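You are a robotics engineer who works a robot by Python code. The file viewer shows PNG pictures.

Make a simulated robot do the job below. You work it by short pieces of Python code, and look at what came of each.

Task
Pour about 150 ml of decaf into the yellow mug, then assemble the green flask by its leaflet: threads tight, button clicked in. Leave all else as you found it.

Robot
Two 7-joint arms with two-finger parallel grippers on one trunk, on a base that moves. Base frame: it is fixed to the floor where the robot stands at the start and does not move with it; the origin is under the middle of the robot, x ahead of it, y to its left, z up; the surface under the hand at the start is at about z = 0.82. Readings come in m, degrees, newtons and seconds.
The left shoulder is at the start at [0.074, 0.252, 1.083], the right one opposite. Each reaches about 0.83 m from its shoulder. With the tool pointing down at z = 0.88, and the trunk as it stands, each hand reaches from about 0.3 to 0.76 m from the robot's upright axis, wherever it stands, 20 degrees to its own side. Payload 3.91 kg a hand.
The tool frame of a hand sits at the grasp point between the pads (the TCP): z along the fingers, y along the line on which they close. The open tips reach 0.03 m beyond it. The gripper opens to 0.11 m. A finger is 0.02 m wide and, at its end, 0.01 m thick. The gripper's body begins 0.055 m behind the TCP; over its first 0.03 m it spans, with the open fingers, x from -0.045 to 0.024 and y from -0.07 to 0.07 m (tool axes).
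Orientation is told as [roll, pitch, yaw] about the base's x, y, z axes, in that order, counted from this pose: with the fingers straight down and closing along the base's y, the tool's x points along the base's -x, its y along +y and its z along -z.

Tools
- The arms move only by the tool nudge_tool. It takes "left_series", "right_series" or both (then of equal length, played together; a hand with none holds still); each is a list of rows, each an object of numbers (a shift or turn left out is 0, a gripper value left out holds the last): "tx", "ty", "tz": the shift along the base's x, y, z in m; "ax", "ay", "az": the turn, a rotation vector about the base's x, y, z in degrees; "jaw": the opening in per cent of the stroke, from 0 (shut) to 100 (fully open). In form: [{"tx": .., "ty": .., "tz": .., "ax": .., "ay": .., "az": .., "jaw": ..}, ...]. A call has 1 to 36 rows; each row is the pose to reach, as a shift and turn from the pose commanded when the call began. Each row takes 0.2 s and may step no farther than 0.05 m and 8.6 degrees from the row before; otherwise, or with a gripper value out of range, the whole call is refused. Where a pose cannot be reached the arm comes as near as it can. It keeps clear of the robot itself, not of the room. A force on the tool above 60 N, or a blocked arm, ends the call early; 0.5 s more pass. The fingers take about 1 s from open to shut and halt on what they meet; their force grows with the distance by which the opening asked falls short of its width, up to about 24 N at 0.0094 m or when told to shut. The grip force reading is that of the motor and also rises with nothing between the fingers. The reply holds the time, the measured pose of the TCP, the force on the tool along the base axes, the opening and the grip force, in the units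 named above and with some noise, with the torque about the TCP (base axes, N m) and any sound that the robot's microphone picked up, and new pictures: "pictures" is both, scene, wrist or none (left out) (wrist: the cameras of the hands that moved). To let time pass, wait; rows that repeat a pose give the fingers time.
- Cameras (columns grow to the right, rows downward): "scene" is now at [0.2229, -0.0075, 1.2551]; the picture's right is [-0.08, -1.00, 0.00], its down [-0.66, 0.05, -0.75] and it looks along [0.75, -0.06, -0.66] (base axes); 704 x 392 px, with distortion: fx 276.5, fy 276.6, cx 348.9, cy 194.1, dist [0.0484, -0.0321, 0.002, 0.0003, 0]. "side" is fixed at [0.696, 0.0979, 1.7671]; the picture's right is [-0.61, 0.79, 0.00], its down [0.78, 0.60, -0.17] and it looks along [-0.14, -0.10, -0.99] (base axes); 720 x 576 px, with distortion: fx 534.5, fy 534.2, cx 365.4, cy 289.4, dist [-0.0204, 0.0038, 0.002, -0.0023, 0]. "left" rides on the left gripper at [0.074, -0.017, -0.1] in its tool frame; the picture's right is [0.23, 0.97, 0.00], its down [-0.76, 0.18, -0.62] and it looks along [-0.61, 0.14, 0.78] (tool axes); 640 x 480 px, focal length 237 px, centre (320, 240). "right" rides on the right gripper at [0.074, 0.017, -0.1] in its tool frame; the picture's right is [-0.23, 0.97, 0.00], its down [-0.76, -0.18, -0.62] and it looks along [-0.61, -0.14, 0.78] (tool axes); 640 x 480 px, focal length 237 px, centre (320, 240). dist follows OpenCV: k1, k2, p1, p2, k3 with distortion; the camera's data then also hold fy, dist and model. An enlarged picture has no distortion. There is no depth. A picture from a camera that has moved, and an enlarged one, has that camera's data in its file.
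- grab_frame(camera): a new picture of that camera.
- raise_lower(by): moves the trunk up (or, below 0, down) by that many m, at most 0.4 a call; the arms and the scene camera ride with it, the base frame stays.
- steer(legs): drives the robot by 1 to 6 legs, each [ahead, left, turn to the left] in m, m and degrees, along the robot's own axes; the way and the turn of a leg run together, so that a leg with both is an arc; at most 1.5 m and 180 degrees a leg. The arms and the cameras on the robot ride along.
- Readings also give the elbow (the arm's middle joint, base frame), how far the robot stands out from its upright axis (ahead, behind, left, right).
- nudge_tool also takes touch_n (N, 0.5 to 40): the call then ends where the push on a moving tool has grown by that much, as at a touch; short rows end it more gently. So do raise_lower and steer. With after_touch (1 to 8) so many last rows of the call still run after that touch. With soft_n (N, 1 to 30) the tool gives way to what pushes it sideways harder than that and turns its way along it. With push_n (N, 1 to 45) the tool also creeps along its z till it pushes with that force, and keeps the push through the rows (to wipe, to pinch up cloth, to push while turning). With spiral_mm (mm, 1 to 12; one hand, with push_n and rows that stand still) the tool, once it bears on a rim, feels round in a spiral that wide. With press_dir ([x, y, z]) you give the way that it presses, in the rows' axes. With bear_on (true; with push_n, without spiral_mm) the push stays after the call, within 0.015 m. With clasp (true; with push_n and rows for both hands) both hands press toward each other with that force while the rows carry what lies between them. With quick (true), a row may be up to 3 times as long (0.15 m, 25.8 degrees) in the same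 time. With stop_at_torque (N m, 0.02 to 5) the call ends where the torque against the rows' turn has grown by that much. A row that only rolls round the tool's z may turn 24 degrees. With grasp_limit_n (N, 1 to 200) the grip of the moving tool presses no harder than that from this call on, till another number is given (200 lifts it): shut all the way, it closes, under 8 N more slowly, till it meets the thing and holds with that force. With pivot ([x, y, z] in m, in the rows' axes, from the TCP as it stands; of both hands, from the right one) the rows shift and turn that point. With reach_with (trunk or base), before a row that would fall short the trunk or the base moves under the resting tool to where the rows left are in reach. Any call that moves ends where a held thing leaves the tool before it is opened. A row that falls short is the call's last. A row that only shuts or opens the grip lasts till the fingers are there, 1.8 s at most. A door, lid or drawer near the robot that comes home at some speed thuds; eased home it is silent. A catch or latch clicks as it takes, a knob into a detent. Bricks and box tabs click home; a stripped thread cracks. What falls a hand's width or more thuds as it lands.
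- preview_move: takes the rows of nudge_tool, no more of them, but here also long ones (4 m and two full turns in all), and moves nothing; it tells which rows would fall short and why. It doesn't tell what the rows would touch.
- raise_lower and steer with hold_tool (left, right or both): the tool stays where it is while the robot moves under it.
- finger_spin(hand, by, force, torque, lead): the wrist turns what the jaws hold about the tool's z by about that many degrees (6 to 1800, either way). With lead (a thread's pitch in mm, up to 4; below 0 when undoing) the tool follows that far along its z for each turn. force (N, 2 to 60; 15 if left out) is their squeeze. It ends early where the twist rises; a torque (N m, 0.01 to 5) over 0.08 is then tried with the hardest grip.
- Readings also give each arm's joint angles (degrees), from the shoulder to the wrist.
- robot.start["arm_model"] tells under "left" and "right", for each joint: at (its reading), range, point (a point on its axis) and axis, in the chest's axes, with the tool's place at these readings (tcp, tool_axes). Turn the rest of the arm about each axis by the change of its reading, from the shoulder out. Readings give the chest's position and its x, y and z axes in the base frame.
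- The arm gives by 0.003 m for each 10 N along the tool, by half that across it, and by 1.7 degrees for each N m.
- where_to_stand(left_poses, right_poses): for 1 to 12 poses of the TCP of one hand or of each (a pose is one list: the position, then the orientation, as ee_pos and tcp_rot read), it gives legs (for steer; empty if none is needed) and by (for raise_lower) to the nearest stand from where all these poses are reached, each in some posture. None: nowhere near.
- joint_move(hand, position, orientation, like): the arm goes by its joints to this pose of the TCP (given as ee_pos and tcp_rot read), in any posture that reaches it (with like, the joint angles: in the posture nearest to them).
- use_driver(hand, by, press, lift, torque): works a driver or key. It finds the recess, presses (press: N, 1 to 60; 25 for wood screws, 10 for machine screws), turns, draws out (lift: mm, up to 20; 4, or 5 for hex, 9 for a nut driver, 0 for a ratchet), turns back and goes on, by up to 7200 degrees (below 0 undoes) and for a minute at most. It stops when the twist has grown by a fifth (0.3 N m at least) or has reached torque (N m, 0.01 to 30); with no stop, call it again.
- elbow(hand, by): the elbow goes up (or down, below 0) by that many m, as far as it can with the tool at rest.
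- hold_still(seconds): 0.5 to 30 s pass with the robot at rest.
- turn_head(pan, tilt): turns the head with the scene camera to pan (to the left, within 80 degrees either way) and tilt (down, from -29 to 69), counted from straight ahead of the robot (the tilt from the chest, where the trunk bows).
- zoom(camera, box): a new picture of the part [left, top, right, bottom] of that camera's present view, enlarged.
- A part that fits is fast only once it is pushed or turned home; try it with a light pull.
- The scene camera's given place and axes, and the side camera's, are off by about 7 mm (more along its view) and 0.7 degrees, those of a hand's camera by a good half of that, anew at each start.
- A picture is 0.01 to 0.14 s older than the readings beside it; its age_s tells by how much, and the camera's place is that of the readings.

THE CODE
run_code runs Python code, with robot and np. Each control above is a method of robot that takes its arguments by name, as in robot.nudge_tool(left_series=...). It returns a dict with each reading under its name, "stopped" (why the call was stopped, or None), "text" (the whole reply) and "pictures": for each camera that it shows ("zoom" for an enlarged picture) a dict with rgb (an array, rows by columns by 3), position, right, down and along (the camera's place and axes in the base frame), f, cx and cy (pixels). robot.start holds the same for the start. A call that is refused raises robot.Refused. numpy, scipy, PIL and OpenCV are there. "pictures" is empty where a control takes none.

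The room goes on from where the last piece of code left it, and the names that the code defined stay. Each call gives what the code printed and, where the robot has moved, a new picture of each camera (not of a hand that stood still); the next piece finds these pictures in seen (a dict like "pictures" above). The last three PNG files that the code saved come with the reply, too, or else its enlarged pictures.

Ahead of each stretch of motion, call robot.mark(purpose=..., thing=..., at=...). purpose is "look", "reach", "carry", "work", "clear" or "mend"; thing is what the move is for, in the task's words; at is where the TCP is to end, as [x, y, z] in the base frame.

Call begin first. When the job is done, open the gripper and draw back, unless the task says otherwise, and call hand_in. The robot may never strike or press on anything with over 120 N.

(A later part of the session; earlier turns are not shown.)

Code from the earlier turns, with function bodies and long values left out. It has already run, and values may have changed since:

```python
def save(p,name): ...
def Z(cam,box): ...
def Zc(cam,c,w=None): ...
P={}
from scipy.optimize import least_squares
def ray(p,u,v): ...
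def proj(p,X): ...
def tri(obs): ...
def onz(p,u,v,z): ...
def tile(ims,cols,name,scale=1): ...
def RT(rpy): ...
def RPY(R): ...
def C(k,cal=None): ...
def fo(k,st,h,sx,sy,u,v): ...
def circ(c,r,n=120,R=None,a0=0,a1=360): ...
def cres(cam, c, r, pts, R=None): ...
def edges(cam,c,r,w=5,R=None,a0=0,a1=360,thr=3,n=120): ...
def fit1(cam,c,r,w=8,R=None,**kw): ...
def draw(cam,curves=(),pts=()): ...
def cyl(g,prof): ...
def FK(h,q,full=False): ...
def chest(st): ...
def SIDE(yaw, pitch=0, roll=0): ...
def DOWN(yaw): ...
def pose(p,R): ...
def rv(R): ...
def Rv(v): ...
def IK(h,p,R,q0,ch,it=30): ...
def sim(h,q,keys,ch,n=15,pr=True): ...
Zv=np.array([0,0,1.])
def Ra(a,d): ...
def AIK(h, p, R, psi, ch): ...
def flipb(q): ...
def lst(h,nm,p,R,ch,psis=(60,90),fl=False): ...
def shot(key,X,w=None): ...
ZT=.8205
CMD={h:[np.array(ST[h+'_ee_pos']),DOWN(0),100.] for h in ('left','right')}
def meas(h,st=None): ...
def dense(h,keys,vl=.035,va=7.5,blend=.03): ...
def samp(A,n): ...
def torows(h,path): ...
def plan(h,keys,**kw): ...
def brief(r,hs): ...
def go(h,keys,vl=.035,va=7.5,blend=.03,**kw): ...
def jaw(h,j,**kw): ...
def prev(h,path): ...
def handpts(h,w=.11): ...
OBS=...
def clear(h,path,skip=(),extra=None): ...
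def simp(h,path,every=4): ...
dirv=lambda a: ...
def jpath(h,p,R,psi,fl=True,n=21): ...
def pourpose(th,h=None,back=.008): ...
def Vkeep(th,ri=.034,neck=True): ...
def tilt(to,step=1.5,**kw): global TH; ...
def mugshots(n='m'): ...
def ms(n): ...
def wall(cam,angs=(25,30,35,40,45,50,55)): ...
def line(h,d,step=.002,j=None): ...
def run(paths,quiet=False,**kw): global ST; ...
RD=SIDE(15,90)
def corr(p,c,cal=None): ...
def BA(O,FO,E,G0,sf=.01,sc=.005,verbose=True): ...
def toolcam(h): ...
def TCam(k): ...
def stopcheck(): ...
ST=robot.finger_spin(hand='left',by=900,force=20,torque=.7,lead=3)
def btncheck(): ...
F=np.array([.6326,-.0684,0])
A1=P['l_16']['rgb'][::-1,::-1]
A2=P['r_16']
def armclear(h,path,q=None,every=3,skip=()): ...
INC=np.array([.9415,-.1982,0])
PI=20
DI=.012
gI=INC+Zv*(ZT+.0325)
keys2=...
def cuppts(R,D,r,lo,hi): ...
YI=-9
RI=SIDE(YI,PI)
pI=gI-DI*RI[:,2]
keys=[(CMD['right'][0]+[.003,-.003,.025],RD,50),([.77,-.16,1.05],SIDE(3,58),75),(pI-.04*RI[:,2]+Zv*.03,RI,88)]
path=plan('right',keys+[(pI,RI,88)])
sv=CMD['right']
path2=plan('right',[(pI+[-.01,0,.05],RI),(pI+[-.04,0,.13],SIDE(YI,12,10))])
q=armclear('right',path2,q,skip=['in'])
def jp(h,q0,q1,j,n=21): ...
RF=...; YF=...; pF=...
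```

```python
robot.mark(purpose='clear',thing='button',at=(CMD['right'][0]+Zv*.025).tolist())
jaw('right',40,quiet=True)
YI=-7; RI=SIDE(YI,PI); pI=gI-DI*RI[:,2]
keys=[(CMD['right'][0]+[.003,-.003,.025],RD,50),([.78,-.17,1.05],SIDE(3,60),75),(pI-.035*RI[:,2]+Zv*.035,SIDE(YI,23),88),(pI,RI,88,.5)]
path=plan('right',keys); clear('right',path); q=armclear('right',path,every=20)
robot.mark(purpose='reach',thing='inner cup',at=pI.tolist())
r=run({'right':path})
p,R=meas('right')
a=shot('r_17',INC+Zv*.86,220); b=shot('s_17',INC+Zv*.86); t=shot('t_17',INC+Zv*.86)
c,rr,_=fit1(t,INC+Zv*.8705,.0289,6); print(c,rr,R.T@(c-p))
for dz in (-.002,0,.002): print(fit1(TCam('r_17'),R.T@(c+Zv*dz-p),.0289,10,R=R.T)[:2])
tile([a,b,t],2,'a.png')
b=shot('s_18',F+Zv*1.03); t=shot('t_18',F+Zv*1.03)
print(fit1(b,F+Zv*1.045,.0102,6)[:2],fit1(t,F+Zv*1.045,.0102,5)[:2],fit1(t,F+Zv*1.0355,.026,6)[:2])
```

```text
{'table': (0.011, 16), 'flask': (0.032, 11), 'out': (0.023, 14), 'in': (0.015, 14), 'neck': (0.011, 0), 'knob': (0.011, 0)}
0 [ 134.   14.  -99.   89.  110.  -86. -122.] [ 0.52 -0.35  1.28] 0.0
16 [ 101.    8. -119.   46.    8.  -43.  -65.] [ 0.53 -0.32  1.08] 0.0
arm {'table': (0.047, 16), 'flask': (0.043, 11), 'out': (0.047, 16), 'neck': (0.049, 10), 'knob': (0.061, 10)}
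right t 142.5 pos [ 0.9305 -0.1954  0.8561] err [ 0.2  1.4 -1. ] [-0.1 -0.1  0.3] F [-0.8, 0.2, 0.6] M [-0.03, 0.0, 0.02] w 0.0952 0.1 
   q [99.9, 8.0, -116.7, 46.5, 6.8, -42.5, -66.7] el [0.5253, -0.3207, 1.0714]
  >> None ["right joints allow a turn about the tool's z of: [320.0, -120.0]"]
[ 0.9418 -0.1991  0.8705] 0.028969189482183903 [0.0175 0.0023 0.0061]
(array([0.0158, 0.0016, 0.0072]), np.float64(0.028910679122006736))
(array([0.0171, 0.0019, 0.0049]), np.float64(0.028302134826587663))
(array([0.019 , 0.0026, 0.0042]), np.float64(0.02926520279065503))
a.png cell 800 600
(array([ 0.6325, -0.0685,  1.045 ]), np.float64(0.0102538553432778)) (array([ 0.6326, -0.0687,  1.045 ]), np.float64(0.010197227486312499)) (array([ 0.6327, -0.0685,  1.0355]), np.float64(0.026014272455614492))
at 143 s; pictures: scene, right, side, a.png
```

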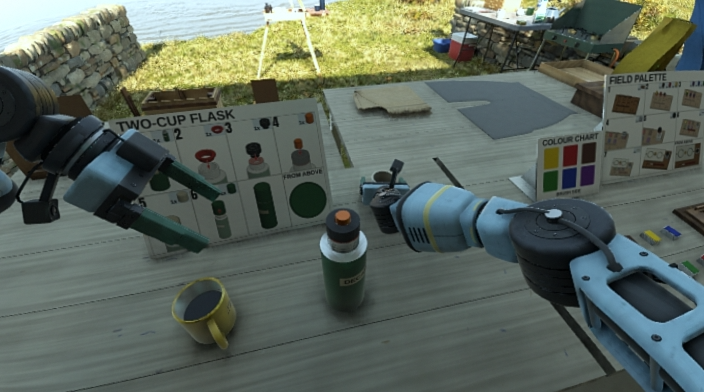

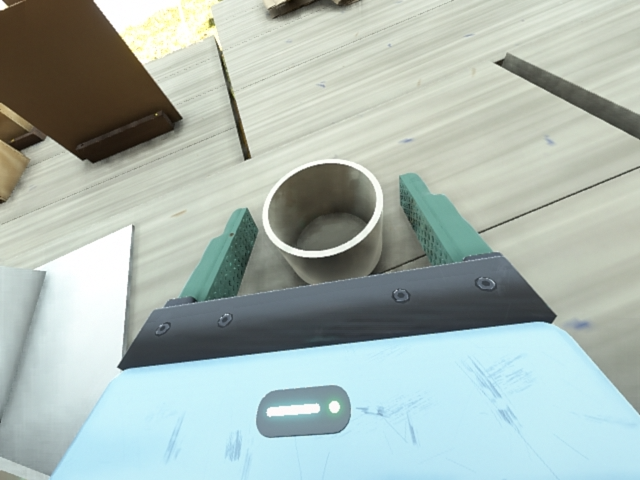

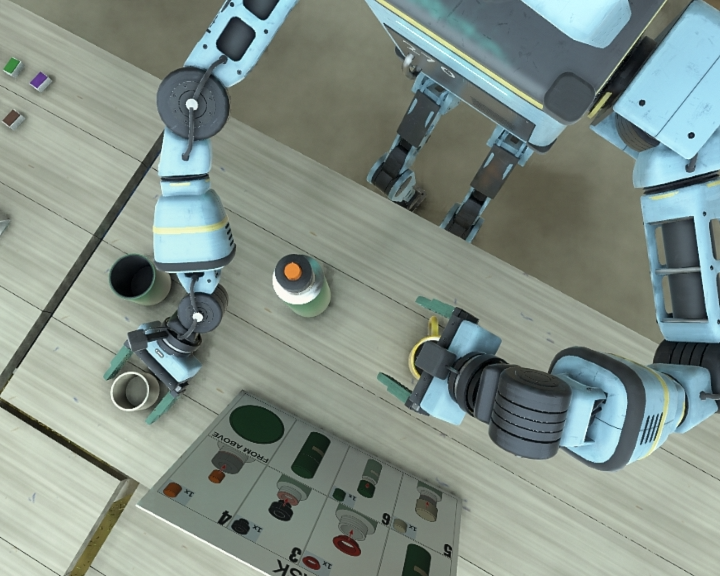

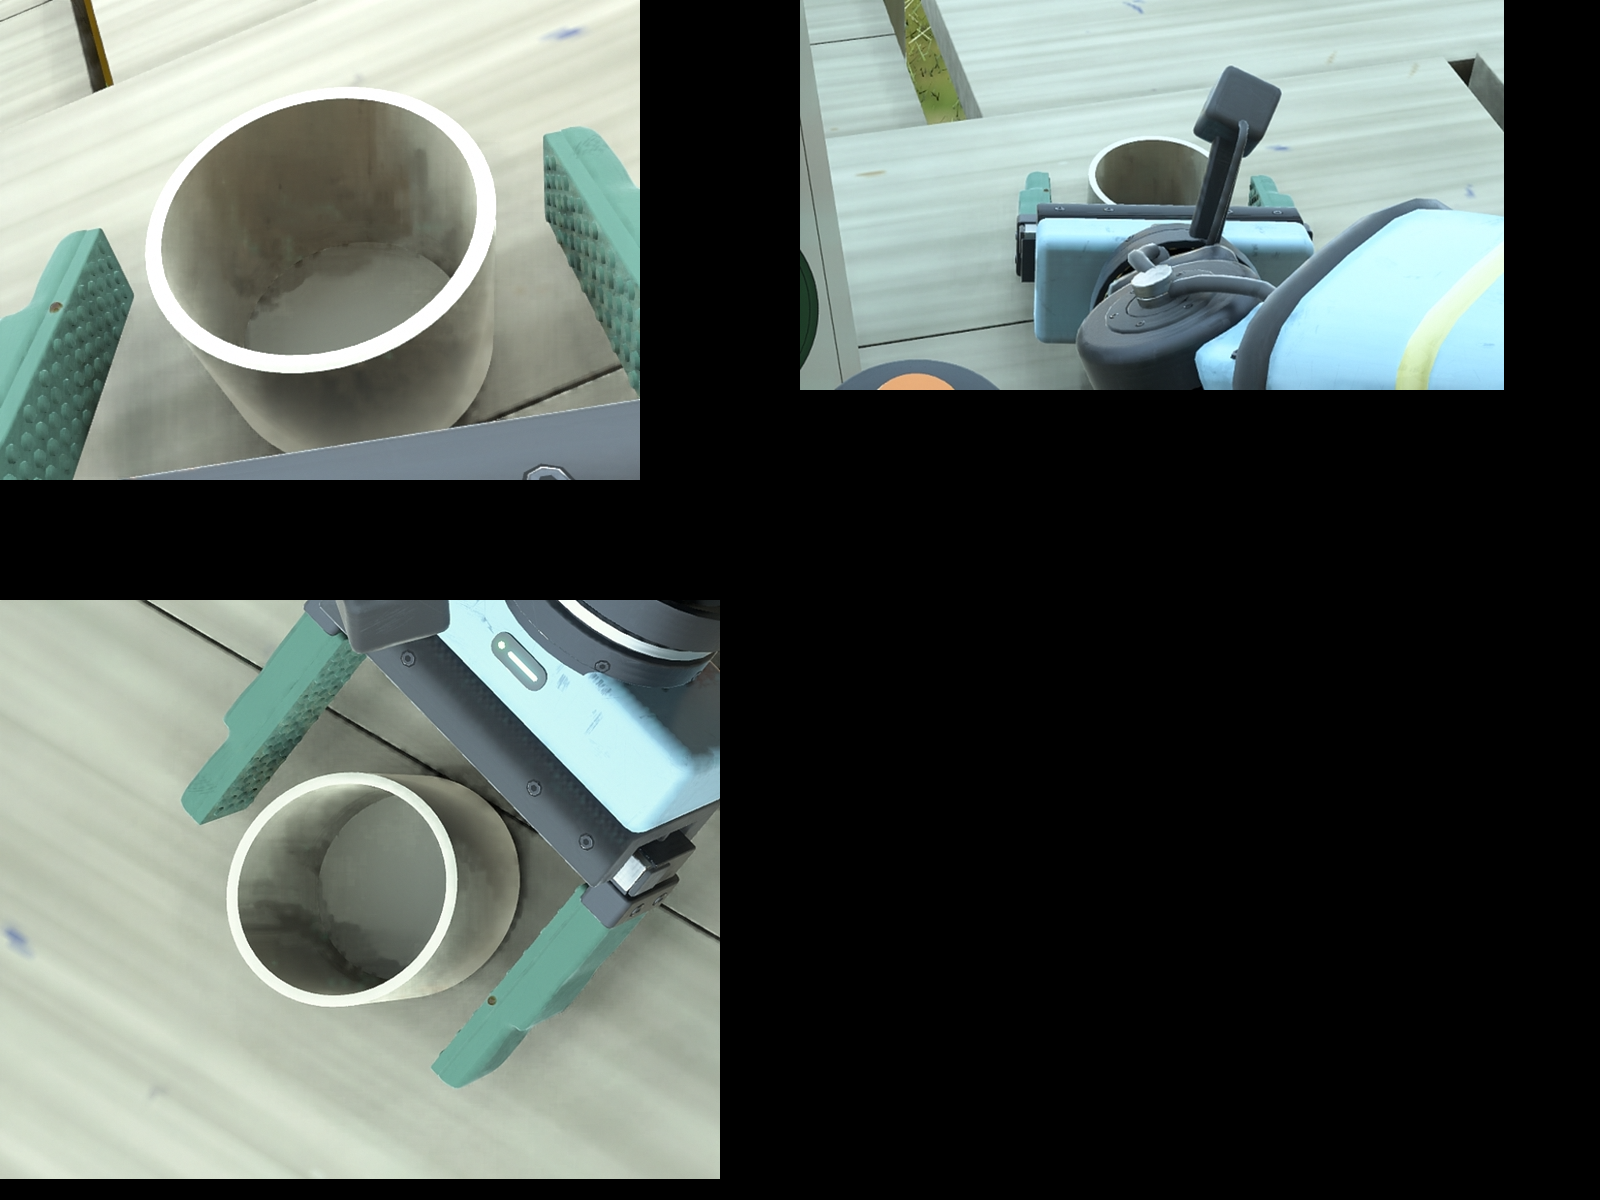

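```python
F=np.array([.6326,-.0685,0])
r=jaw('right',0)
p,R=meas('right')
def rimfit(k,c0,M0,rs,w=10):
    cam=TCam(k); pts=[]
    c,rr,pp=fit1(cam,c0,rs[0],w,R=M0); pts.append(pp)
    for r_ in rs[1:]: pts.append(fit1(cam,c,r_*rr/rs[0],4,R=M0)[2])
    f=lambda x:np.concatenate([cres(cam,x[:3],r_,pp,M0@Rv([x[3],x[4],0])) for r_,pp in zip(rs,pts)])
    s=least_squares(f,[*c,0,0],x_scale=[.001]*3+[.02]*2,loss='cauchy',f_scale=.0001)
    print('rim',s.x[:3],'tilt',np.degrees(s.x[3:]),'rms',np.sqrt(np.mean(s.fun**2)),[len(q) for q in pts]); return s.x[:3],M0@Rv([s.x[3],s.x[4],0])
a=shot('r_19',INC+Zv*.86,220); t=shot('t_19',INC+Zv*.86)
c,rr,_=fit1(t,INC+[0,.001,.8705],.0289,5); print(c,rr,R.T@(c-p))
cI,MI=rimfit('r_19',[.016,0,.007],RI.T,[.0289,.032],6)
tile([draw(TCam('r_19'),[circ(cI,.0289,60,MI)])],1,'a.png')
OBS.pop('in')
keysA=[(pI+[-.01,0,.05],RI),([.86,-.21,1.0],SIDE(0,12,15)),([.79,-.21,1.11],SIDE(8,2,55))]
path2=plan('right',keysA); EX=cuppts(RI,DI,.032,-.032,.018); clear('right',[(a,b,57) for a,b,_ in path2[1:]],extra=EX); q=armclear('right',path2)
YF=38; RF=SIDE(YF,-PI,180); pF=F+Zv*1.0-RF@cI
q1=flipb(AIK('right',pF+Zv*.075,RF,88,chest(ST))[0]); print(np.round(q1))
path3=jp('right',q,q1,57); print(np.round([p for p,_,_ in path3[::4]],3)); clear('right',path3,extra=EX)
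```

```text
right t 143.7 pos [ 0.9305 -0.1954  0.8565] err [ 0.2  1.4 -0.6] [-0.1 -0.1  0.3] F [0.1, 0.0, 0.9] M [-0.01, 0.02, 0.0] w 0.0628 24.0 
   q [99.9, 8.0, -116.7, 46.6, 6.7, -42.6, -66.7] el [0.5253, -0.3207, 1.0714]
  >> None ["right joints allow a turn about the tool's z of: [320.0, -120.0]"]
[ 0.9421 -0.1973  0.8705] 0.028970828551779664 [0.0172 0.0006 0.0063]
rim [ 0.0156 -0.      0.0072] tilt [0.1213 0.2411] rms 6.271612990516022e-05 [120, 120]
a.png cell 700 500
{'table': (0.038, 0), 'flask': (0.044, 2), 'out': (0.024, 0), 'neck': (0.053, 2)}
0 [ 101.    9. -116.   50.    8.  -44.  -68.] [ 0.53 -0.33  1.08] 0.0
3 [ 111.   23. -114.   78.    5.  -55.  -63.] [ 0.52 -0.41  1.14] 0.0
6 [ 113.   35. -107.   97.   -1.  -59.  -51.] [ 0.5  -0.47  1.15] 0.0
9 [112.  42. -98. 109.  -4. -60. -36.] [ 0.47 -0.5   1.15] 0.0
11 [111.  44. -95. 113.  -5. -61. -30.] [ 0.47 -0.51  1.15] 0.0
arm {'table': (0.056, 0), 'flask': (0.049, 0), 'out': (0.051, 0), 'neck': (0.062, 0), 'knob': (0.076, 0)}
[  96.   39. -100.  129.  -53.  -60.  112.]
[[ 0.79  -0.21   1.11 ]
 [ 0.766 -0.179  1.1  ]
 [ 0.737 -0.149  1.093]
 [ 0.703 -0.122  1.088]
 [ 0.665 -0.097  1.086]
 [ 0.623 -0.076  1.087]]
{'flask': (0.011, 18), 'neck': (-0.007, 14), 'knob': (0.002, 13)}
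at 144 s; pictures: scene, right, side, a.png
```

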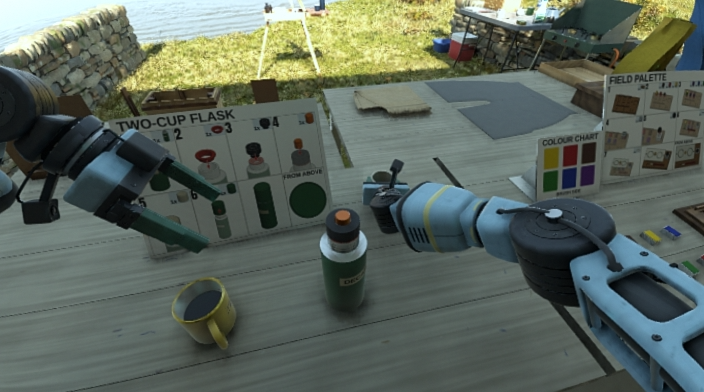

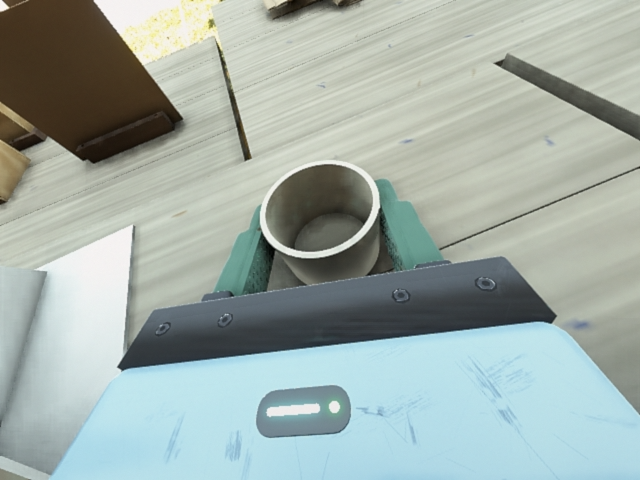

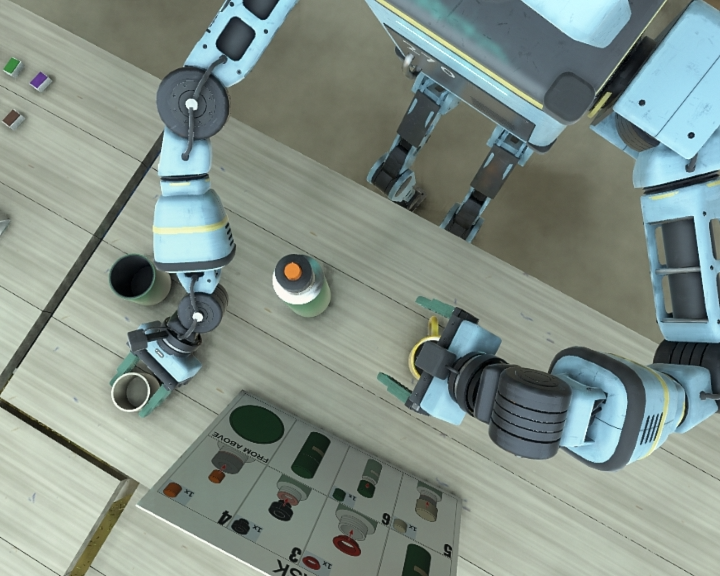

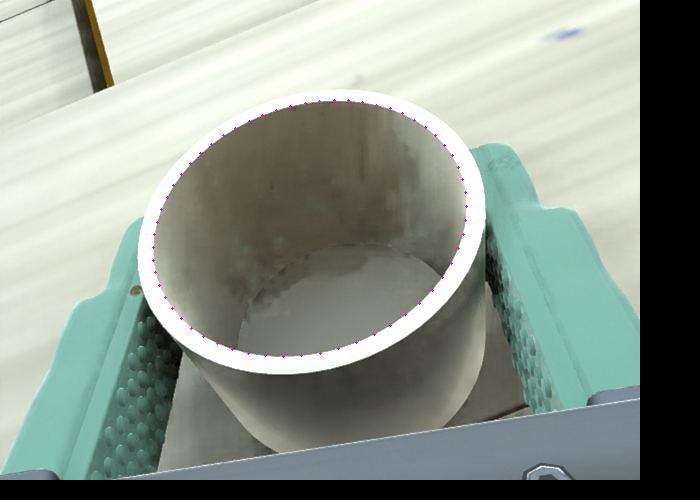

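```python
YF=45; RF=SIDE(YF,-PI,180); pF=F+Zv*1.0-RF@cI
keysA=[(pI+[-.01,0,.05],RI),([.87,-.22,1.0],SIDE(0,12,10))]
path2=plan('right',keysA); clear('right',[(a,b,57) for a,b,_ in path2[1:]],extra=EX); q=armclear('right',path2,every=20)
pM=np.array([.655,-.18,1.085])
q1=flipb(AIK('right',pM,RF,90,chest(ST))[0]); print(np.round(q1))
path3=jp('right',q,q1,57); print(np.round([p for p,_,_ in path3[::4]],3)); clear('right',path3,extra=EX)
sv=CMD['right']; CMD['right']=[pM,RF,57]
path4=plan('right',[(pF+Zv*.07,RF),(pF+Zv*.045,RF,None,.5)]); clear('right',path4,extra=EX); armclear('right',path4+[(pF,RF,57)],q1); clear('right',[(pF,RF,57)])
CMD['right']=sv
```

```text
{'table': (0.032, 0), 'flask': (0.048, 2), 'out': (0.023, 0)}
0 [ 101.    9. -116.   49.    8.  -44.  -68.] [ 0.53 -0.33  1.08] 0.0
6 [ 114.   30. -113.   88.    1.  -56.  -61.] [ 0.51 -0.44  1.16] 0.0
arm {'table': (0.055, 0), 'flask': (0.049, 0), 'out': (0.05, 0), 'neck': (0.062, 0), 'knob': (0.076, 0)}
[ 89.  59. -89. 124. -77. -37. 142.]
[[ 0.87  -0.22   1.   ]
 [ 0.841 -0.205  1.005]
 [ 0.805 -0.193  1.02 ]
 [ 0.761 -0.186  1.041]
 [ 0.71  -0.182  1.064]
 [ 0.655 -0.18   1.085]]
{'flask': (0.055, 14), 'out': (0.054, 3), 'neck': (0.056, 18)}
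{'flask': (0.02, 5), 'neck': (0.009, 6), 'knob': (0.019, 5)}
0 [ 89.  58. -89. 124. -75. -37. 140.] [ 0.39 -0.57  1.08] 0.0
3 [ 89.  45. -92. 127. -61. -45. 120.] [ 0.44 -0.52  1.06] 0.0
6 [ 86.  42. -93. 124. -65. -46. 120.] [ 0.44 -0.5   1.04] 0.0
7 [ 81.  41. -95. 119. -74. -47. 126.] [ 0.43 -0.5   1.02] 0.0
arm {'table': (0.072, 7)}
{'table': (0.053, 0), 'flask': (0.011, 0), 'neck': (0.005, 0), 'knob': (0.019, 0)}
at 144 s; pictures: none, as the robot has not moved
```

```python
robot.mark(purpose='carry',thing='inner cup',at=pF.tolist())
r=run({'right':path2})
assert not r['stopped']
ST=robot.joint_move(hand='right',position=pM.tolist(),orientation=RPY(RF).tolist(),like=q1.tolist()); CMD['right']=[pM,RF,0.]; brief(ST,['right'])
assert not ST['stopped']
r=go('right',[(pF+Zv*.07,RF),(pF+Zv*.045,RF,None,.5)])
def cupcheck(c0,M0,rs,H):
    p,R=meas('right')
    a=shot('r_20',p+R@c0,260); c,Mx=rimfit('r_20',c0,M0,rs,8)
    X=p+R@c; n=R@Mx[:,2]; print('rim in base',X,'axis',n)
    b=shot('s_20',X,150); l=shot('l_20',X,150); t=shot('t_20',X+Zv*H)
    cur=[circ(X,rs[-1],40),circ(X+Zv*H,rs[-1],40)]
    tile([a['rgb'][::-1,::-1],draw(b,cur),l['rgb'][::-1,::-1],draw(t,cur[1:]+[circ(F+Zv*(X[2]+H),.001,4)])],2,'a.png'); return c,Mx,X
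c,Mx,X=cupcheck(cI,MI,[.0289,.032],.049)
```

```text
right t 145.5 pos [ 0.8707 -0.2208  1.001 ] err [ 0.7 -0.8  1. ] [-0.3 -0.1 -0. ] F [0.6, 0.5, -0.7] M [-0.01, 0.0, -0.02] w 0.0628 23.8 
   q [114.6, 30.1, -113.1, 88.5, 0.8, -56.1, -60.8] el [0.5109, -0.4453, 1.1597]
  >> None ["right joints allow a turn about the tool's z of: [320.0, -140.0]"]
Traceback (most recent call last):
  File "code59", line 5, in <module>
    ST=robot.joint_move(hand='right',position=pM.tolist(),orientation=RPY(RF).tolist(),like=q1.tolist()); CMD['right']=[pM,RF,0.]; brief(ST,['right'])
Refused: it found no way there; nothing moved
at 145 s; pictures: scene, right, side
```

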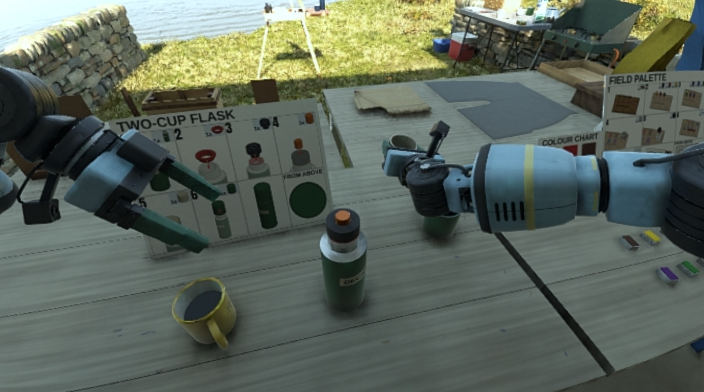

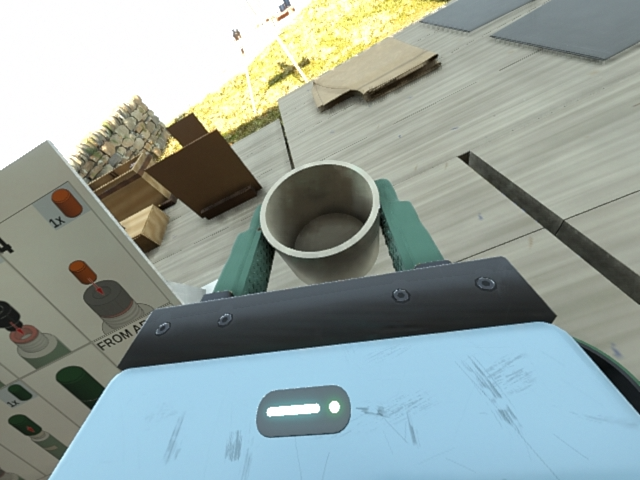

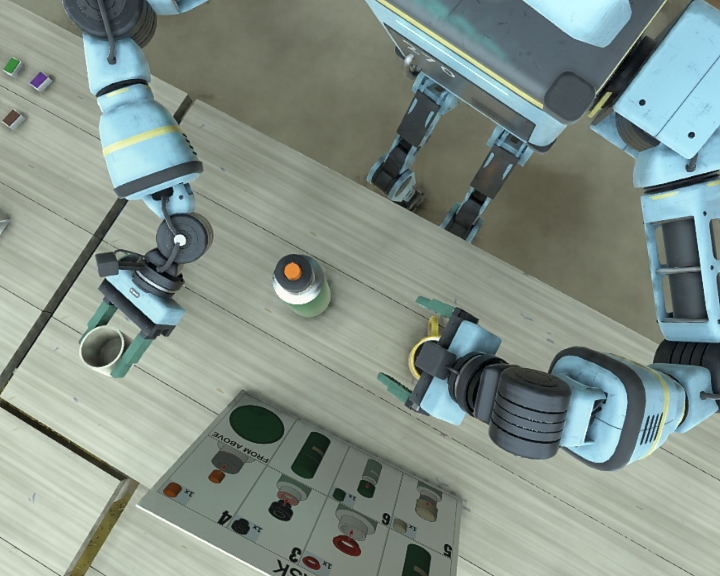

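```python
for mid in [([.78,-.20,1.06],SIDE(25,0,90)),([.79,-.19,1.06],SIDE(40,10,90))]:
    keys=[mid,(pM+[.02,0,0],SIDE(YF,-PI+4,168)),(pF+Zv*.072+[0,-.02,0],RF)]
    path=plan('right',keys,va=8.3); clear('right',[(a,b,57) for a,b,_ in path],extra=EX); q=armclear('right',path,every=4)
    armclear('right',[(pF+Zv*z,RF,57) for z in (.06,.04,.02,0)],q,every=4)
    prev('right',path)
```

```text
{'flask': (0.034, 24), 'neck': (0.032, 22), 'knob': (0.024, 23)}
0 [ 114.   31. -112.   89.    1.  -55.  -59.] [ 0.51 -0.45  1.16] 0.0
4 [ 109.   40. -101.   99.   -3.  -47.  -39.] [ 0.48 -0.5   1.14] 0.0
8 [ 97.  47. -86. 107. -12. -38. -13.] [ 0.44 -0.53  1.1 ] 0.0
12 [ 85.  51. -72. 113. -16. -29.  13.] [ 0.41 -0.54  1.06] 0.0
16 [ 69.  51. -56. 118. -15. -16.  35.] [ 0.38 -0.55  1.02] 0.0
20 [ 51.  45. -38. 122. -12.  -7.  50.] [ 0.34 -0.52  0.96] 0.0
24 [ 44.  29. -39. 128. -14. -14.  50.] [ 0.33 -0.45  0.89] 0.0
arm {'table': (0.007, 24)}
0 [ 43.  26. -41. 126. -17. -14.  48.] [ 0.33 -0.43  0.88] 0.0
3 [ 34.  22. -38. 119. -22.  -2.  47.] [ 0.29 -0.41  0.86] 0.0
arm {'table': (-0.026, 3)}
25 rows: every row is in reach
{'flask': (0.034, 24), 'neck': (0.032, 22), 'knob': (0.024, 23)}
0 [ 115.   31. -112.   89.    1.  -55.  -60.] [ 0.51 -0.45  1.16] 0.0
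4 [ 114.   40. -104.   97.   10.  -40.  -48.] [ 0.48 -0.49  1.16] 0.0
8 [108.  48. -93. 102.  16. -22. -33.] [ 0.45 -0.53  1.14] 0.0
12 [ 93.  52. -77. 106.  20. -11. -17.] [ 0.42 -0.55  1.09] 0.0
16 [ 71.  51. -54. 113.  23.  -6.  -2.] [ 0.38 -0.55  1.02] 0.0
20 [ 48.  42. -33. 121.  28.  -7.   9.] [ 0.34 -0.51  0.94] 0.0
24 [ 38.  22. -31. 128.  22. -15.   9.] [ 0.31 -0.41  0.87] 0.0
arm {'table': (-0.02, 24)}
0 [ 37.  18. -33. 126.  20. -14.   7.] [ 0.3  -0.39  0.86] 0.0
3 [ 33.  21. -36. 119.  19.  -2.   5.] [ 0.28 -0.4   0.86] 0.0
arm {'table': (-0.029, 2)}
25 rows: every row is in reach
at 145 s; pictures: scene, side
```

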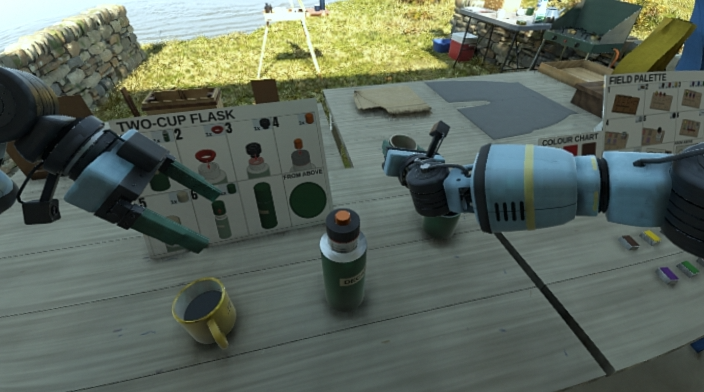

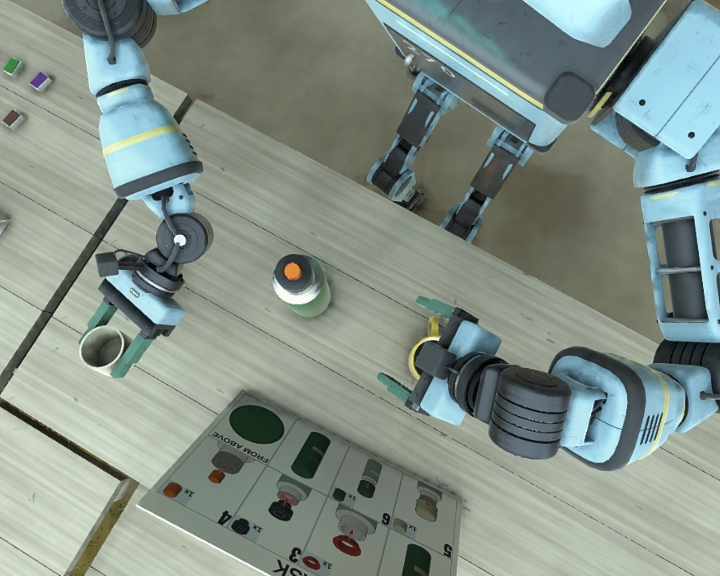

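```python
YF=33; RF=SIDE(YF,-PI,180); pF=F+Zv*1.0-RF@cI; pM=np.array([.665,-.17,1.085])
keys=[([.78,-.20,1.06],SIDE(12,2,90)),(pM,SIDE(26,-PI+5,175))]
path=plan('right',keys,va=8.3); clear('right',[(a,b,57) for a,b,_ in path],extra=EX); q=armclear('right',path,every=5)
r=run({'right':path})
assert not r['stopped']
ST=robot.elbow(hand='right',by=float(np.clip(1.07-r['right_elbow'][2],.02,.15))); brief(ST,['right'])
path4=plan('right',[(pF+Zv*.07,RF),(pF+Zv*.045,RF,None,.5)]); clear('right',[(a,b,57) for a,b,_ in path4],extra=EX); armclear('right',path4+[(pF,RF,57)])
```

```text
{'flask': (0.054, 19), 'neck': (0.045, 17), 'knob': (0.053, 22)}
0 [ 114.   31. -112.   89.    0.  -56.  -59.] [ 0.51 -0.45  1.16] 0.0
5 [106.  40. -98. 102.  -5. -55. -31.] [ 0.48 -0.49  1.13] 0.0
10 [ 94.  44. -83. 113. -14. -55.   1.] [ 0.45 -0.51  1.08] 0.0
15 [ 80.  48. -70. 122. -20. -47.  33.] [ 0.41 -0.53  1.04] 0.0
20 [ 61.  45. -54. 129. -33. -40.  68.] [ 0.37 -0.52  0.98] 0.0
22 [ 56.  44. -51. 130. -37. -39.  75.] [ 0.36 -0.51  0.96] 0.0
arm {'table': (0.073, 22), 'flask': (0.079, 0), 'neck': (0.079, 0)}
right t 150.4 pos [ 0.6648 -0.1708  1.0853] err [-0.2 -0.8  0.3] [-0.1  0.1 -0.2] F [0.5, 0.6, -0.3] M [-0.02, 0.02, -0.03] w 0.0628 24.2 
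   q [56.6, 43.6, -51.3, 130.2, -36.4, -39.7, 74.8] el [0.3615, -0.5156, 0.9594]
  >> None ["right joints allow a turn about the tool's z of: [210.0, -300.0]"]
right t 152.1 pos [ 0.6651 -0.1696  1.0848] err [ 0.1  0.4 -0.2] [-0.3  0.2 -0.3] F [0.1, 0.6, 0.4] M [0.03, 0.01, 0.0] w 0.0628 24.6 
   q [90.8, 51.7, -90.6, 130.2, -44.2, -56.8, 101.0] el [0.4159, -0.5431, 1.0795]
{'flask': (0.02, 5), 'neck': (0.009, 6), 'knob': (0.019, 5)}
0 [ 90.  51. -91. 130. -45. -57. 102.] [ 0.42 -0.54  1.07] 0.0
3 [ 87.  40. -91. 129. -51. -61. 102.] [ 0.45 -0.49  1.04] 0.0
6 [ 84.  37. -93. 126. -57. -61. 105.] [ 0.45 -0.48  1.02] 0.0
7 [ 79.  36. -95. 121. -65. -61. 110.] [ 0.44 -0.47  1.  ] 0.0
arm {'table': (0.07, 7)}
at 152 s; pictures: scene, right, side
```

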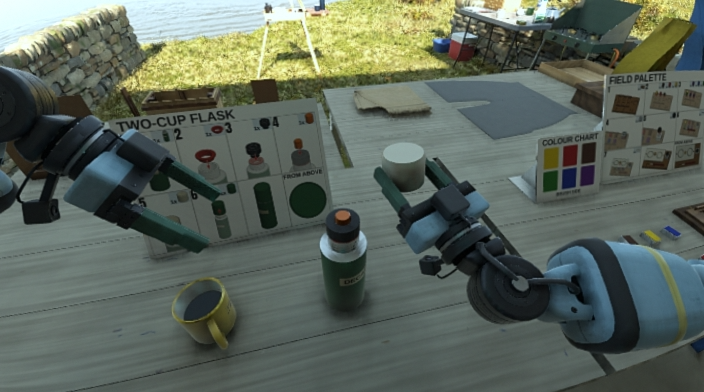

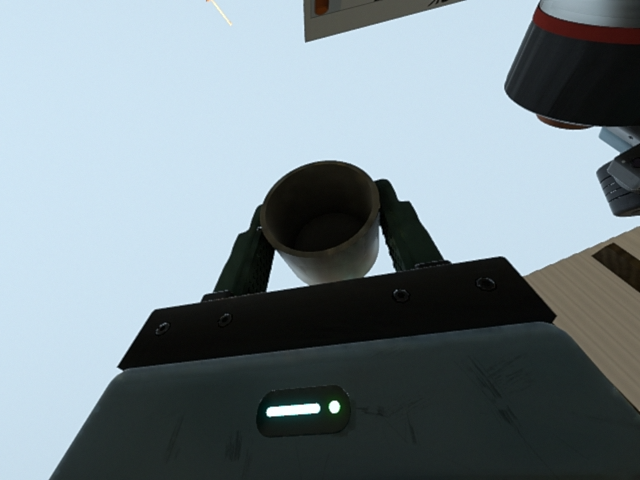

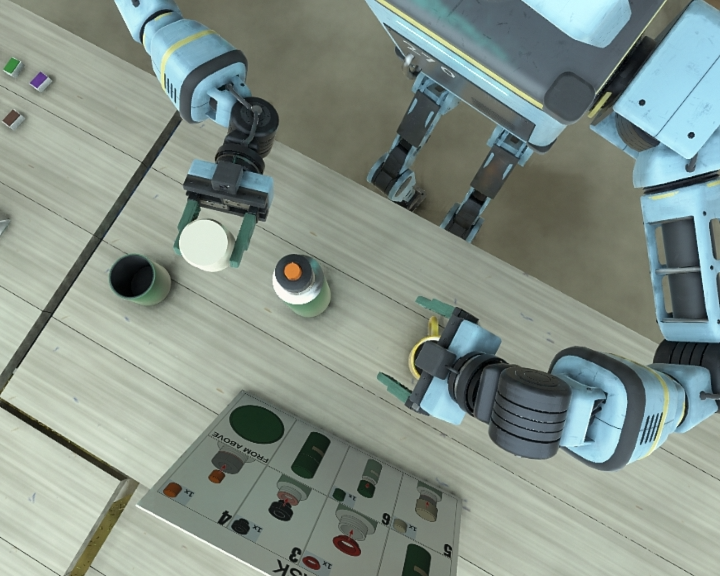

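```python
r=run({'right':path4})
def cupcheck(c0,M0,rs,H):
    p,R=meas('right')
    a=shot('r_20',p+R@c0,260)
    X=p+R@c0; n=R@M0[:,2]; print('rim in base',X,'axis',n)
    b=shot('s_20',X+Zv*H/3,170); l=shot('l_20',X,150); t=shot('t_20',X+Zv*H)
    cur=[circ(F+Zv*X[2],rs[-1],40),circ(F+Zv*(X[2]+H),rs[-1]-.002,40)]
    for k in (b,t): print(fit1(k,X+Zv*H,rs[-1]-.002,7)[:2])
    tile([a['rgb'][::-1,::-1],draw(b,cur),l['rgb'][::-1,::-1],draw(t,cur)],2,'a.png')
cupcheck(cI,MI,[.0289,.032],.049)
```

```text
right t 153.8 pos [ 0.623  -0.0739  1.0579] err [0.6 1.2 0.7] [-0.4  0.2 -0.1] F [-0.1, -0.2, -1.3] M [-0.02, -0.03, 0.01] w 0.0628 24.6 
   q [83.9, 37.0, -92.9, 126.6, -55.8, -60.8, 104.1] el [0.4501, -0.4764, 1.02]
  >> None ["right joints allow a turn about the tool's z of: [210.0, -310.0]"]
rim in base [ 0.6332 -0.0674  1.0457] axis [-0.0014 -0.0025 -1.    ]
(array([ 0.6333, -0.0684,  1.0947]), np.float64(0.02910668461655378))
(array([ 0.6324, -0.0687,  1.0947]), np.float64(0.029106163108133486))
a.png cell 800 600
at 154 s; pictures: scene, right, side, a.png
```

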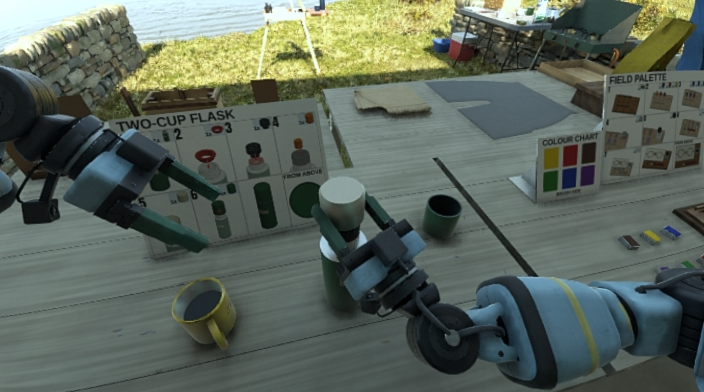

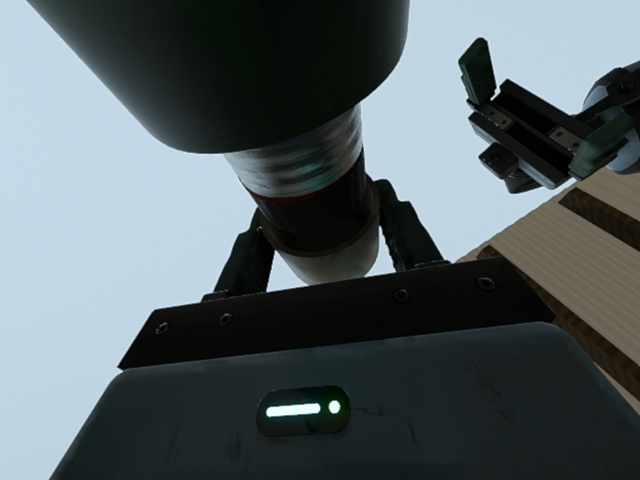

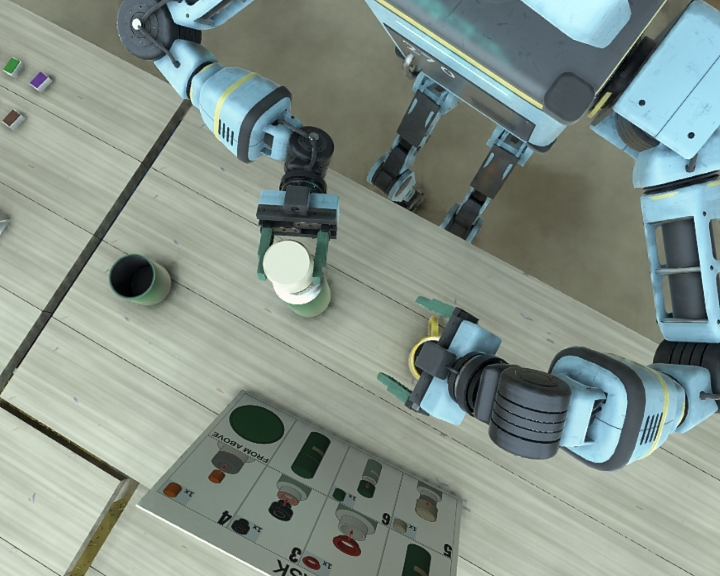

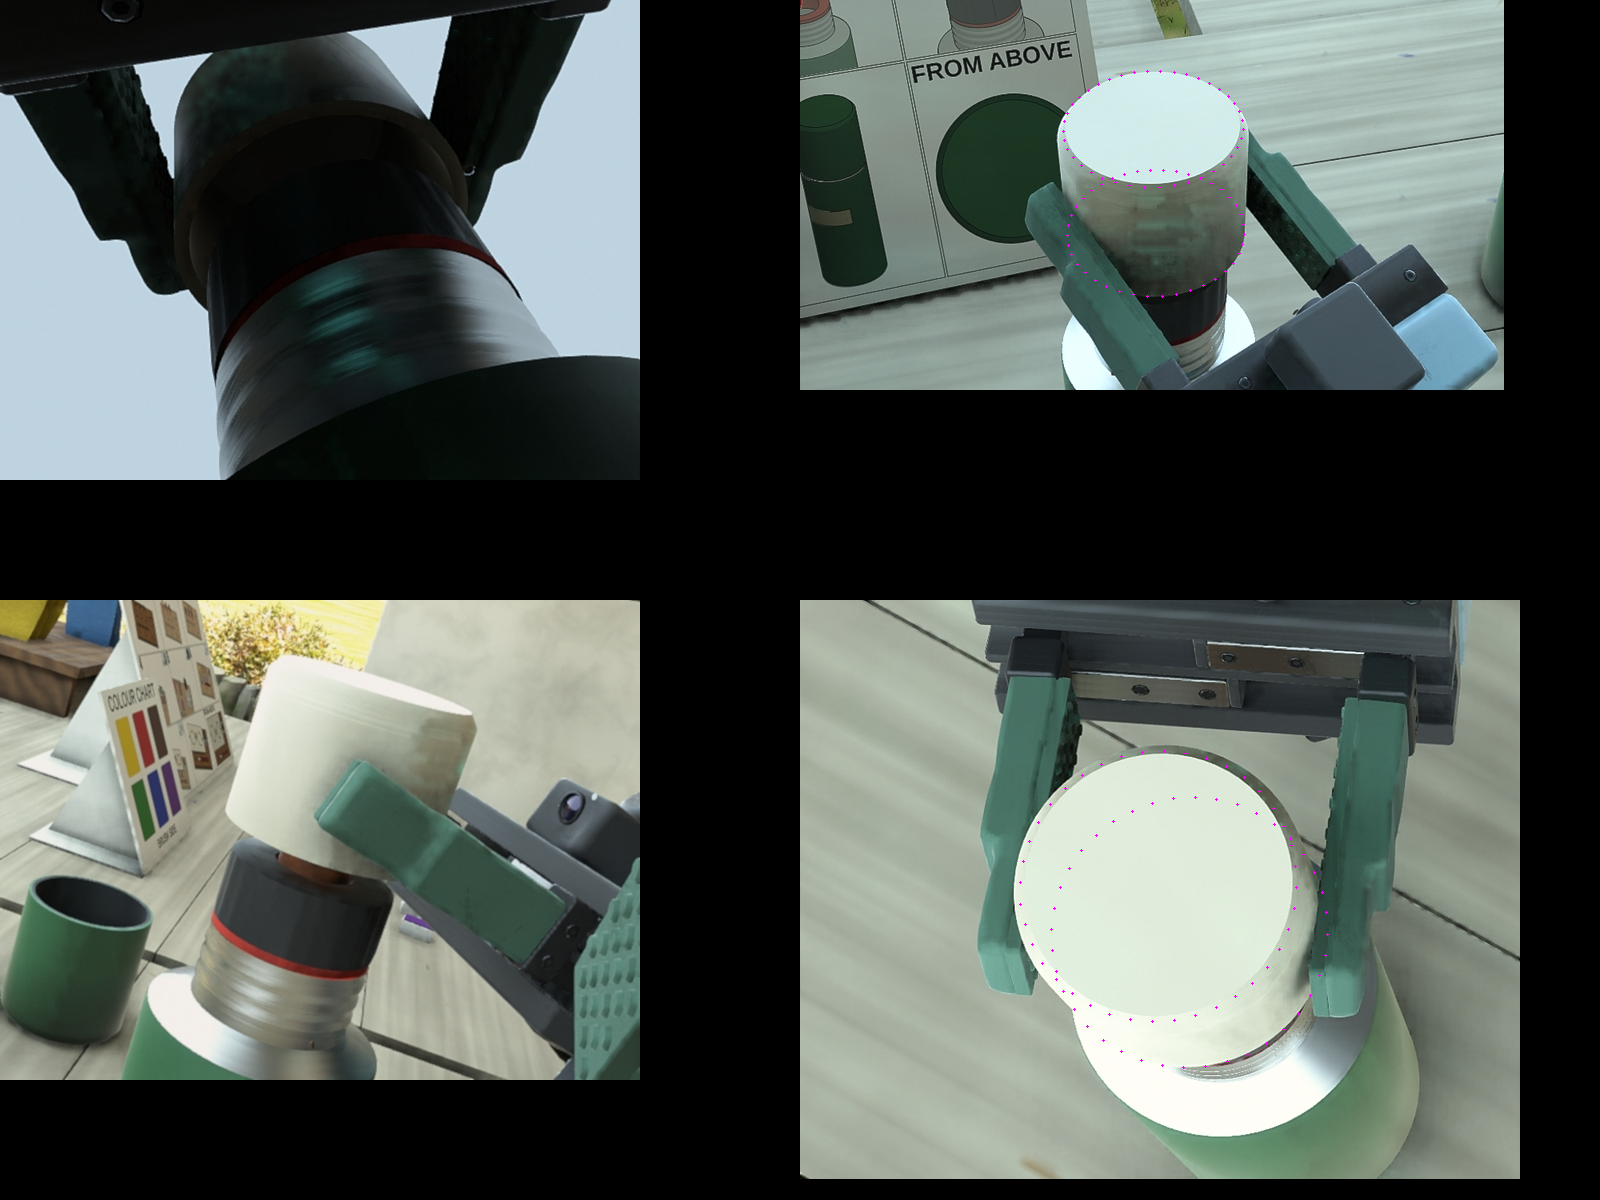

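```python
p0=CMD['right'][0]
zs=list(np.arange(.005,.0401,.005))+list(np.arange(.042,.0561,.002))
r=run({'right':[(p0-Zv*z,RF,None) for z in zs]},touch_n=4)
cupcheck(cI,MI,[.0289,.032],.050)
```

```text
right t 157.0 pos [ 0.6233 -0.0734  1.0108] err [0.9 1.7 0. ] [-0.3  0.1 -0. ] F [0.3, 0.2, 0.4] M [-0.02, 0.0, 0.01] w 0.0628 24.1 
   q [79.2, 36.2, -95.0, 121.1, -64.5, -60.5, 109.7] el [0.4401, -0.4769, 0.9988]
  >> stopped in row 14 (right hand): the force on the tool changed by as much as was asked; the commanded pose now lies on the row's line, as far along as the tool got ["right joints allow a turn about the tool's z of: [230.0, -310.0]", "stopped in row 14 (right hand): the force on the tool changed by as much as was asked; the commanded pose now lies on the row's line, as far along as the tool got"]
rim in base [ 0.6335 -0.0669  0.9986] axis [ 0.0015 -0.0006 -1.    ]
(array([ 0.6328, -0.0687,  1.0486]), np.float64(0.02908317971346725))
(array([ 0.6324, -0.069 ,  1.0486]), np.float64(0.02905814068383439))
a.png cell 800 600
at 157 s; pictures: scene, right, side, a.png
```

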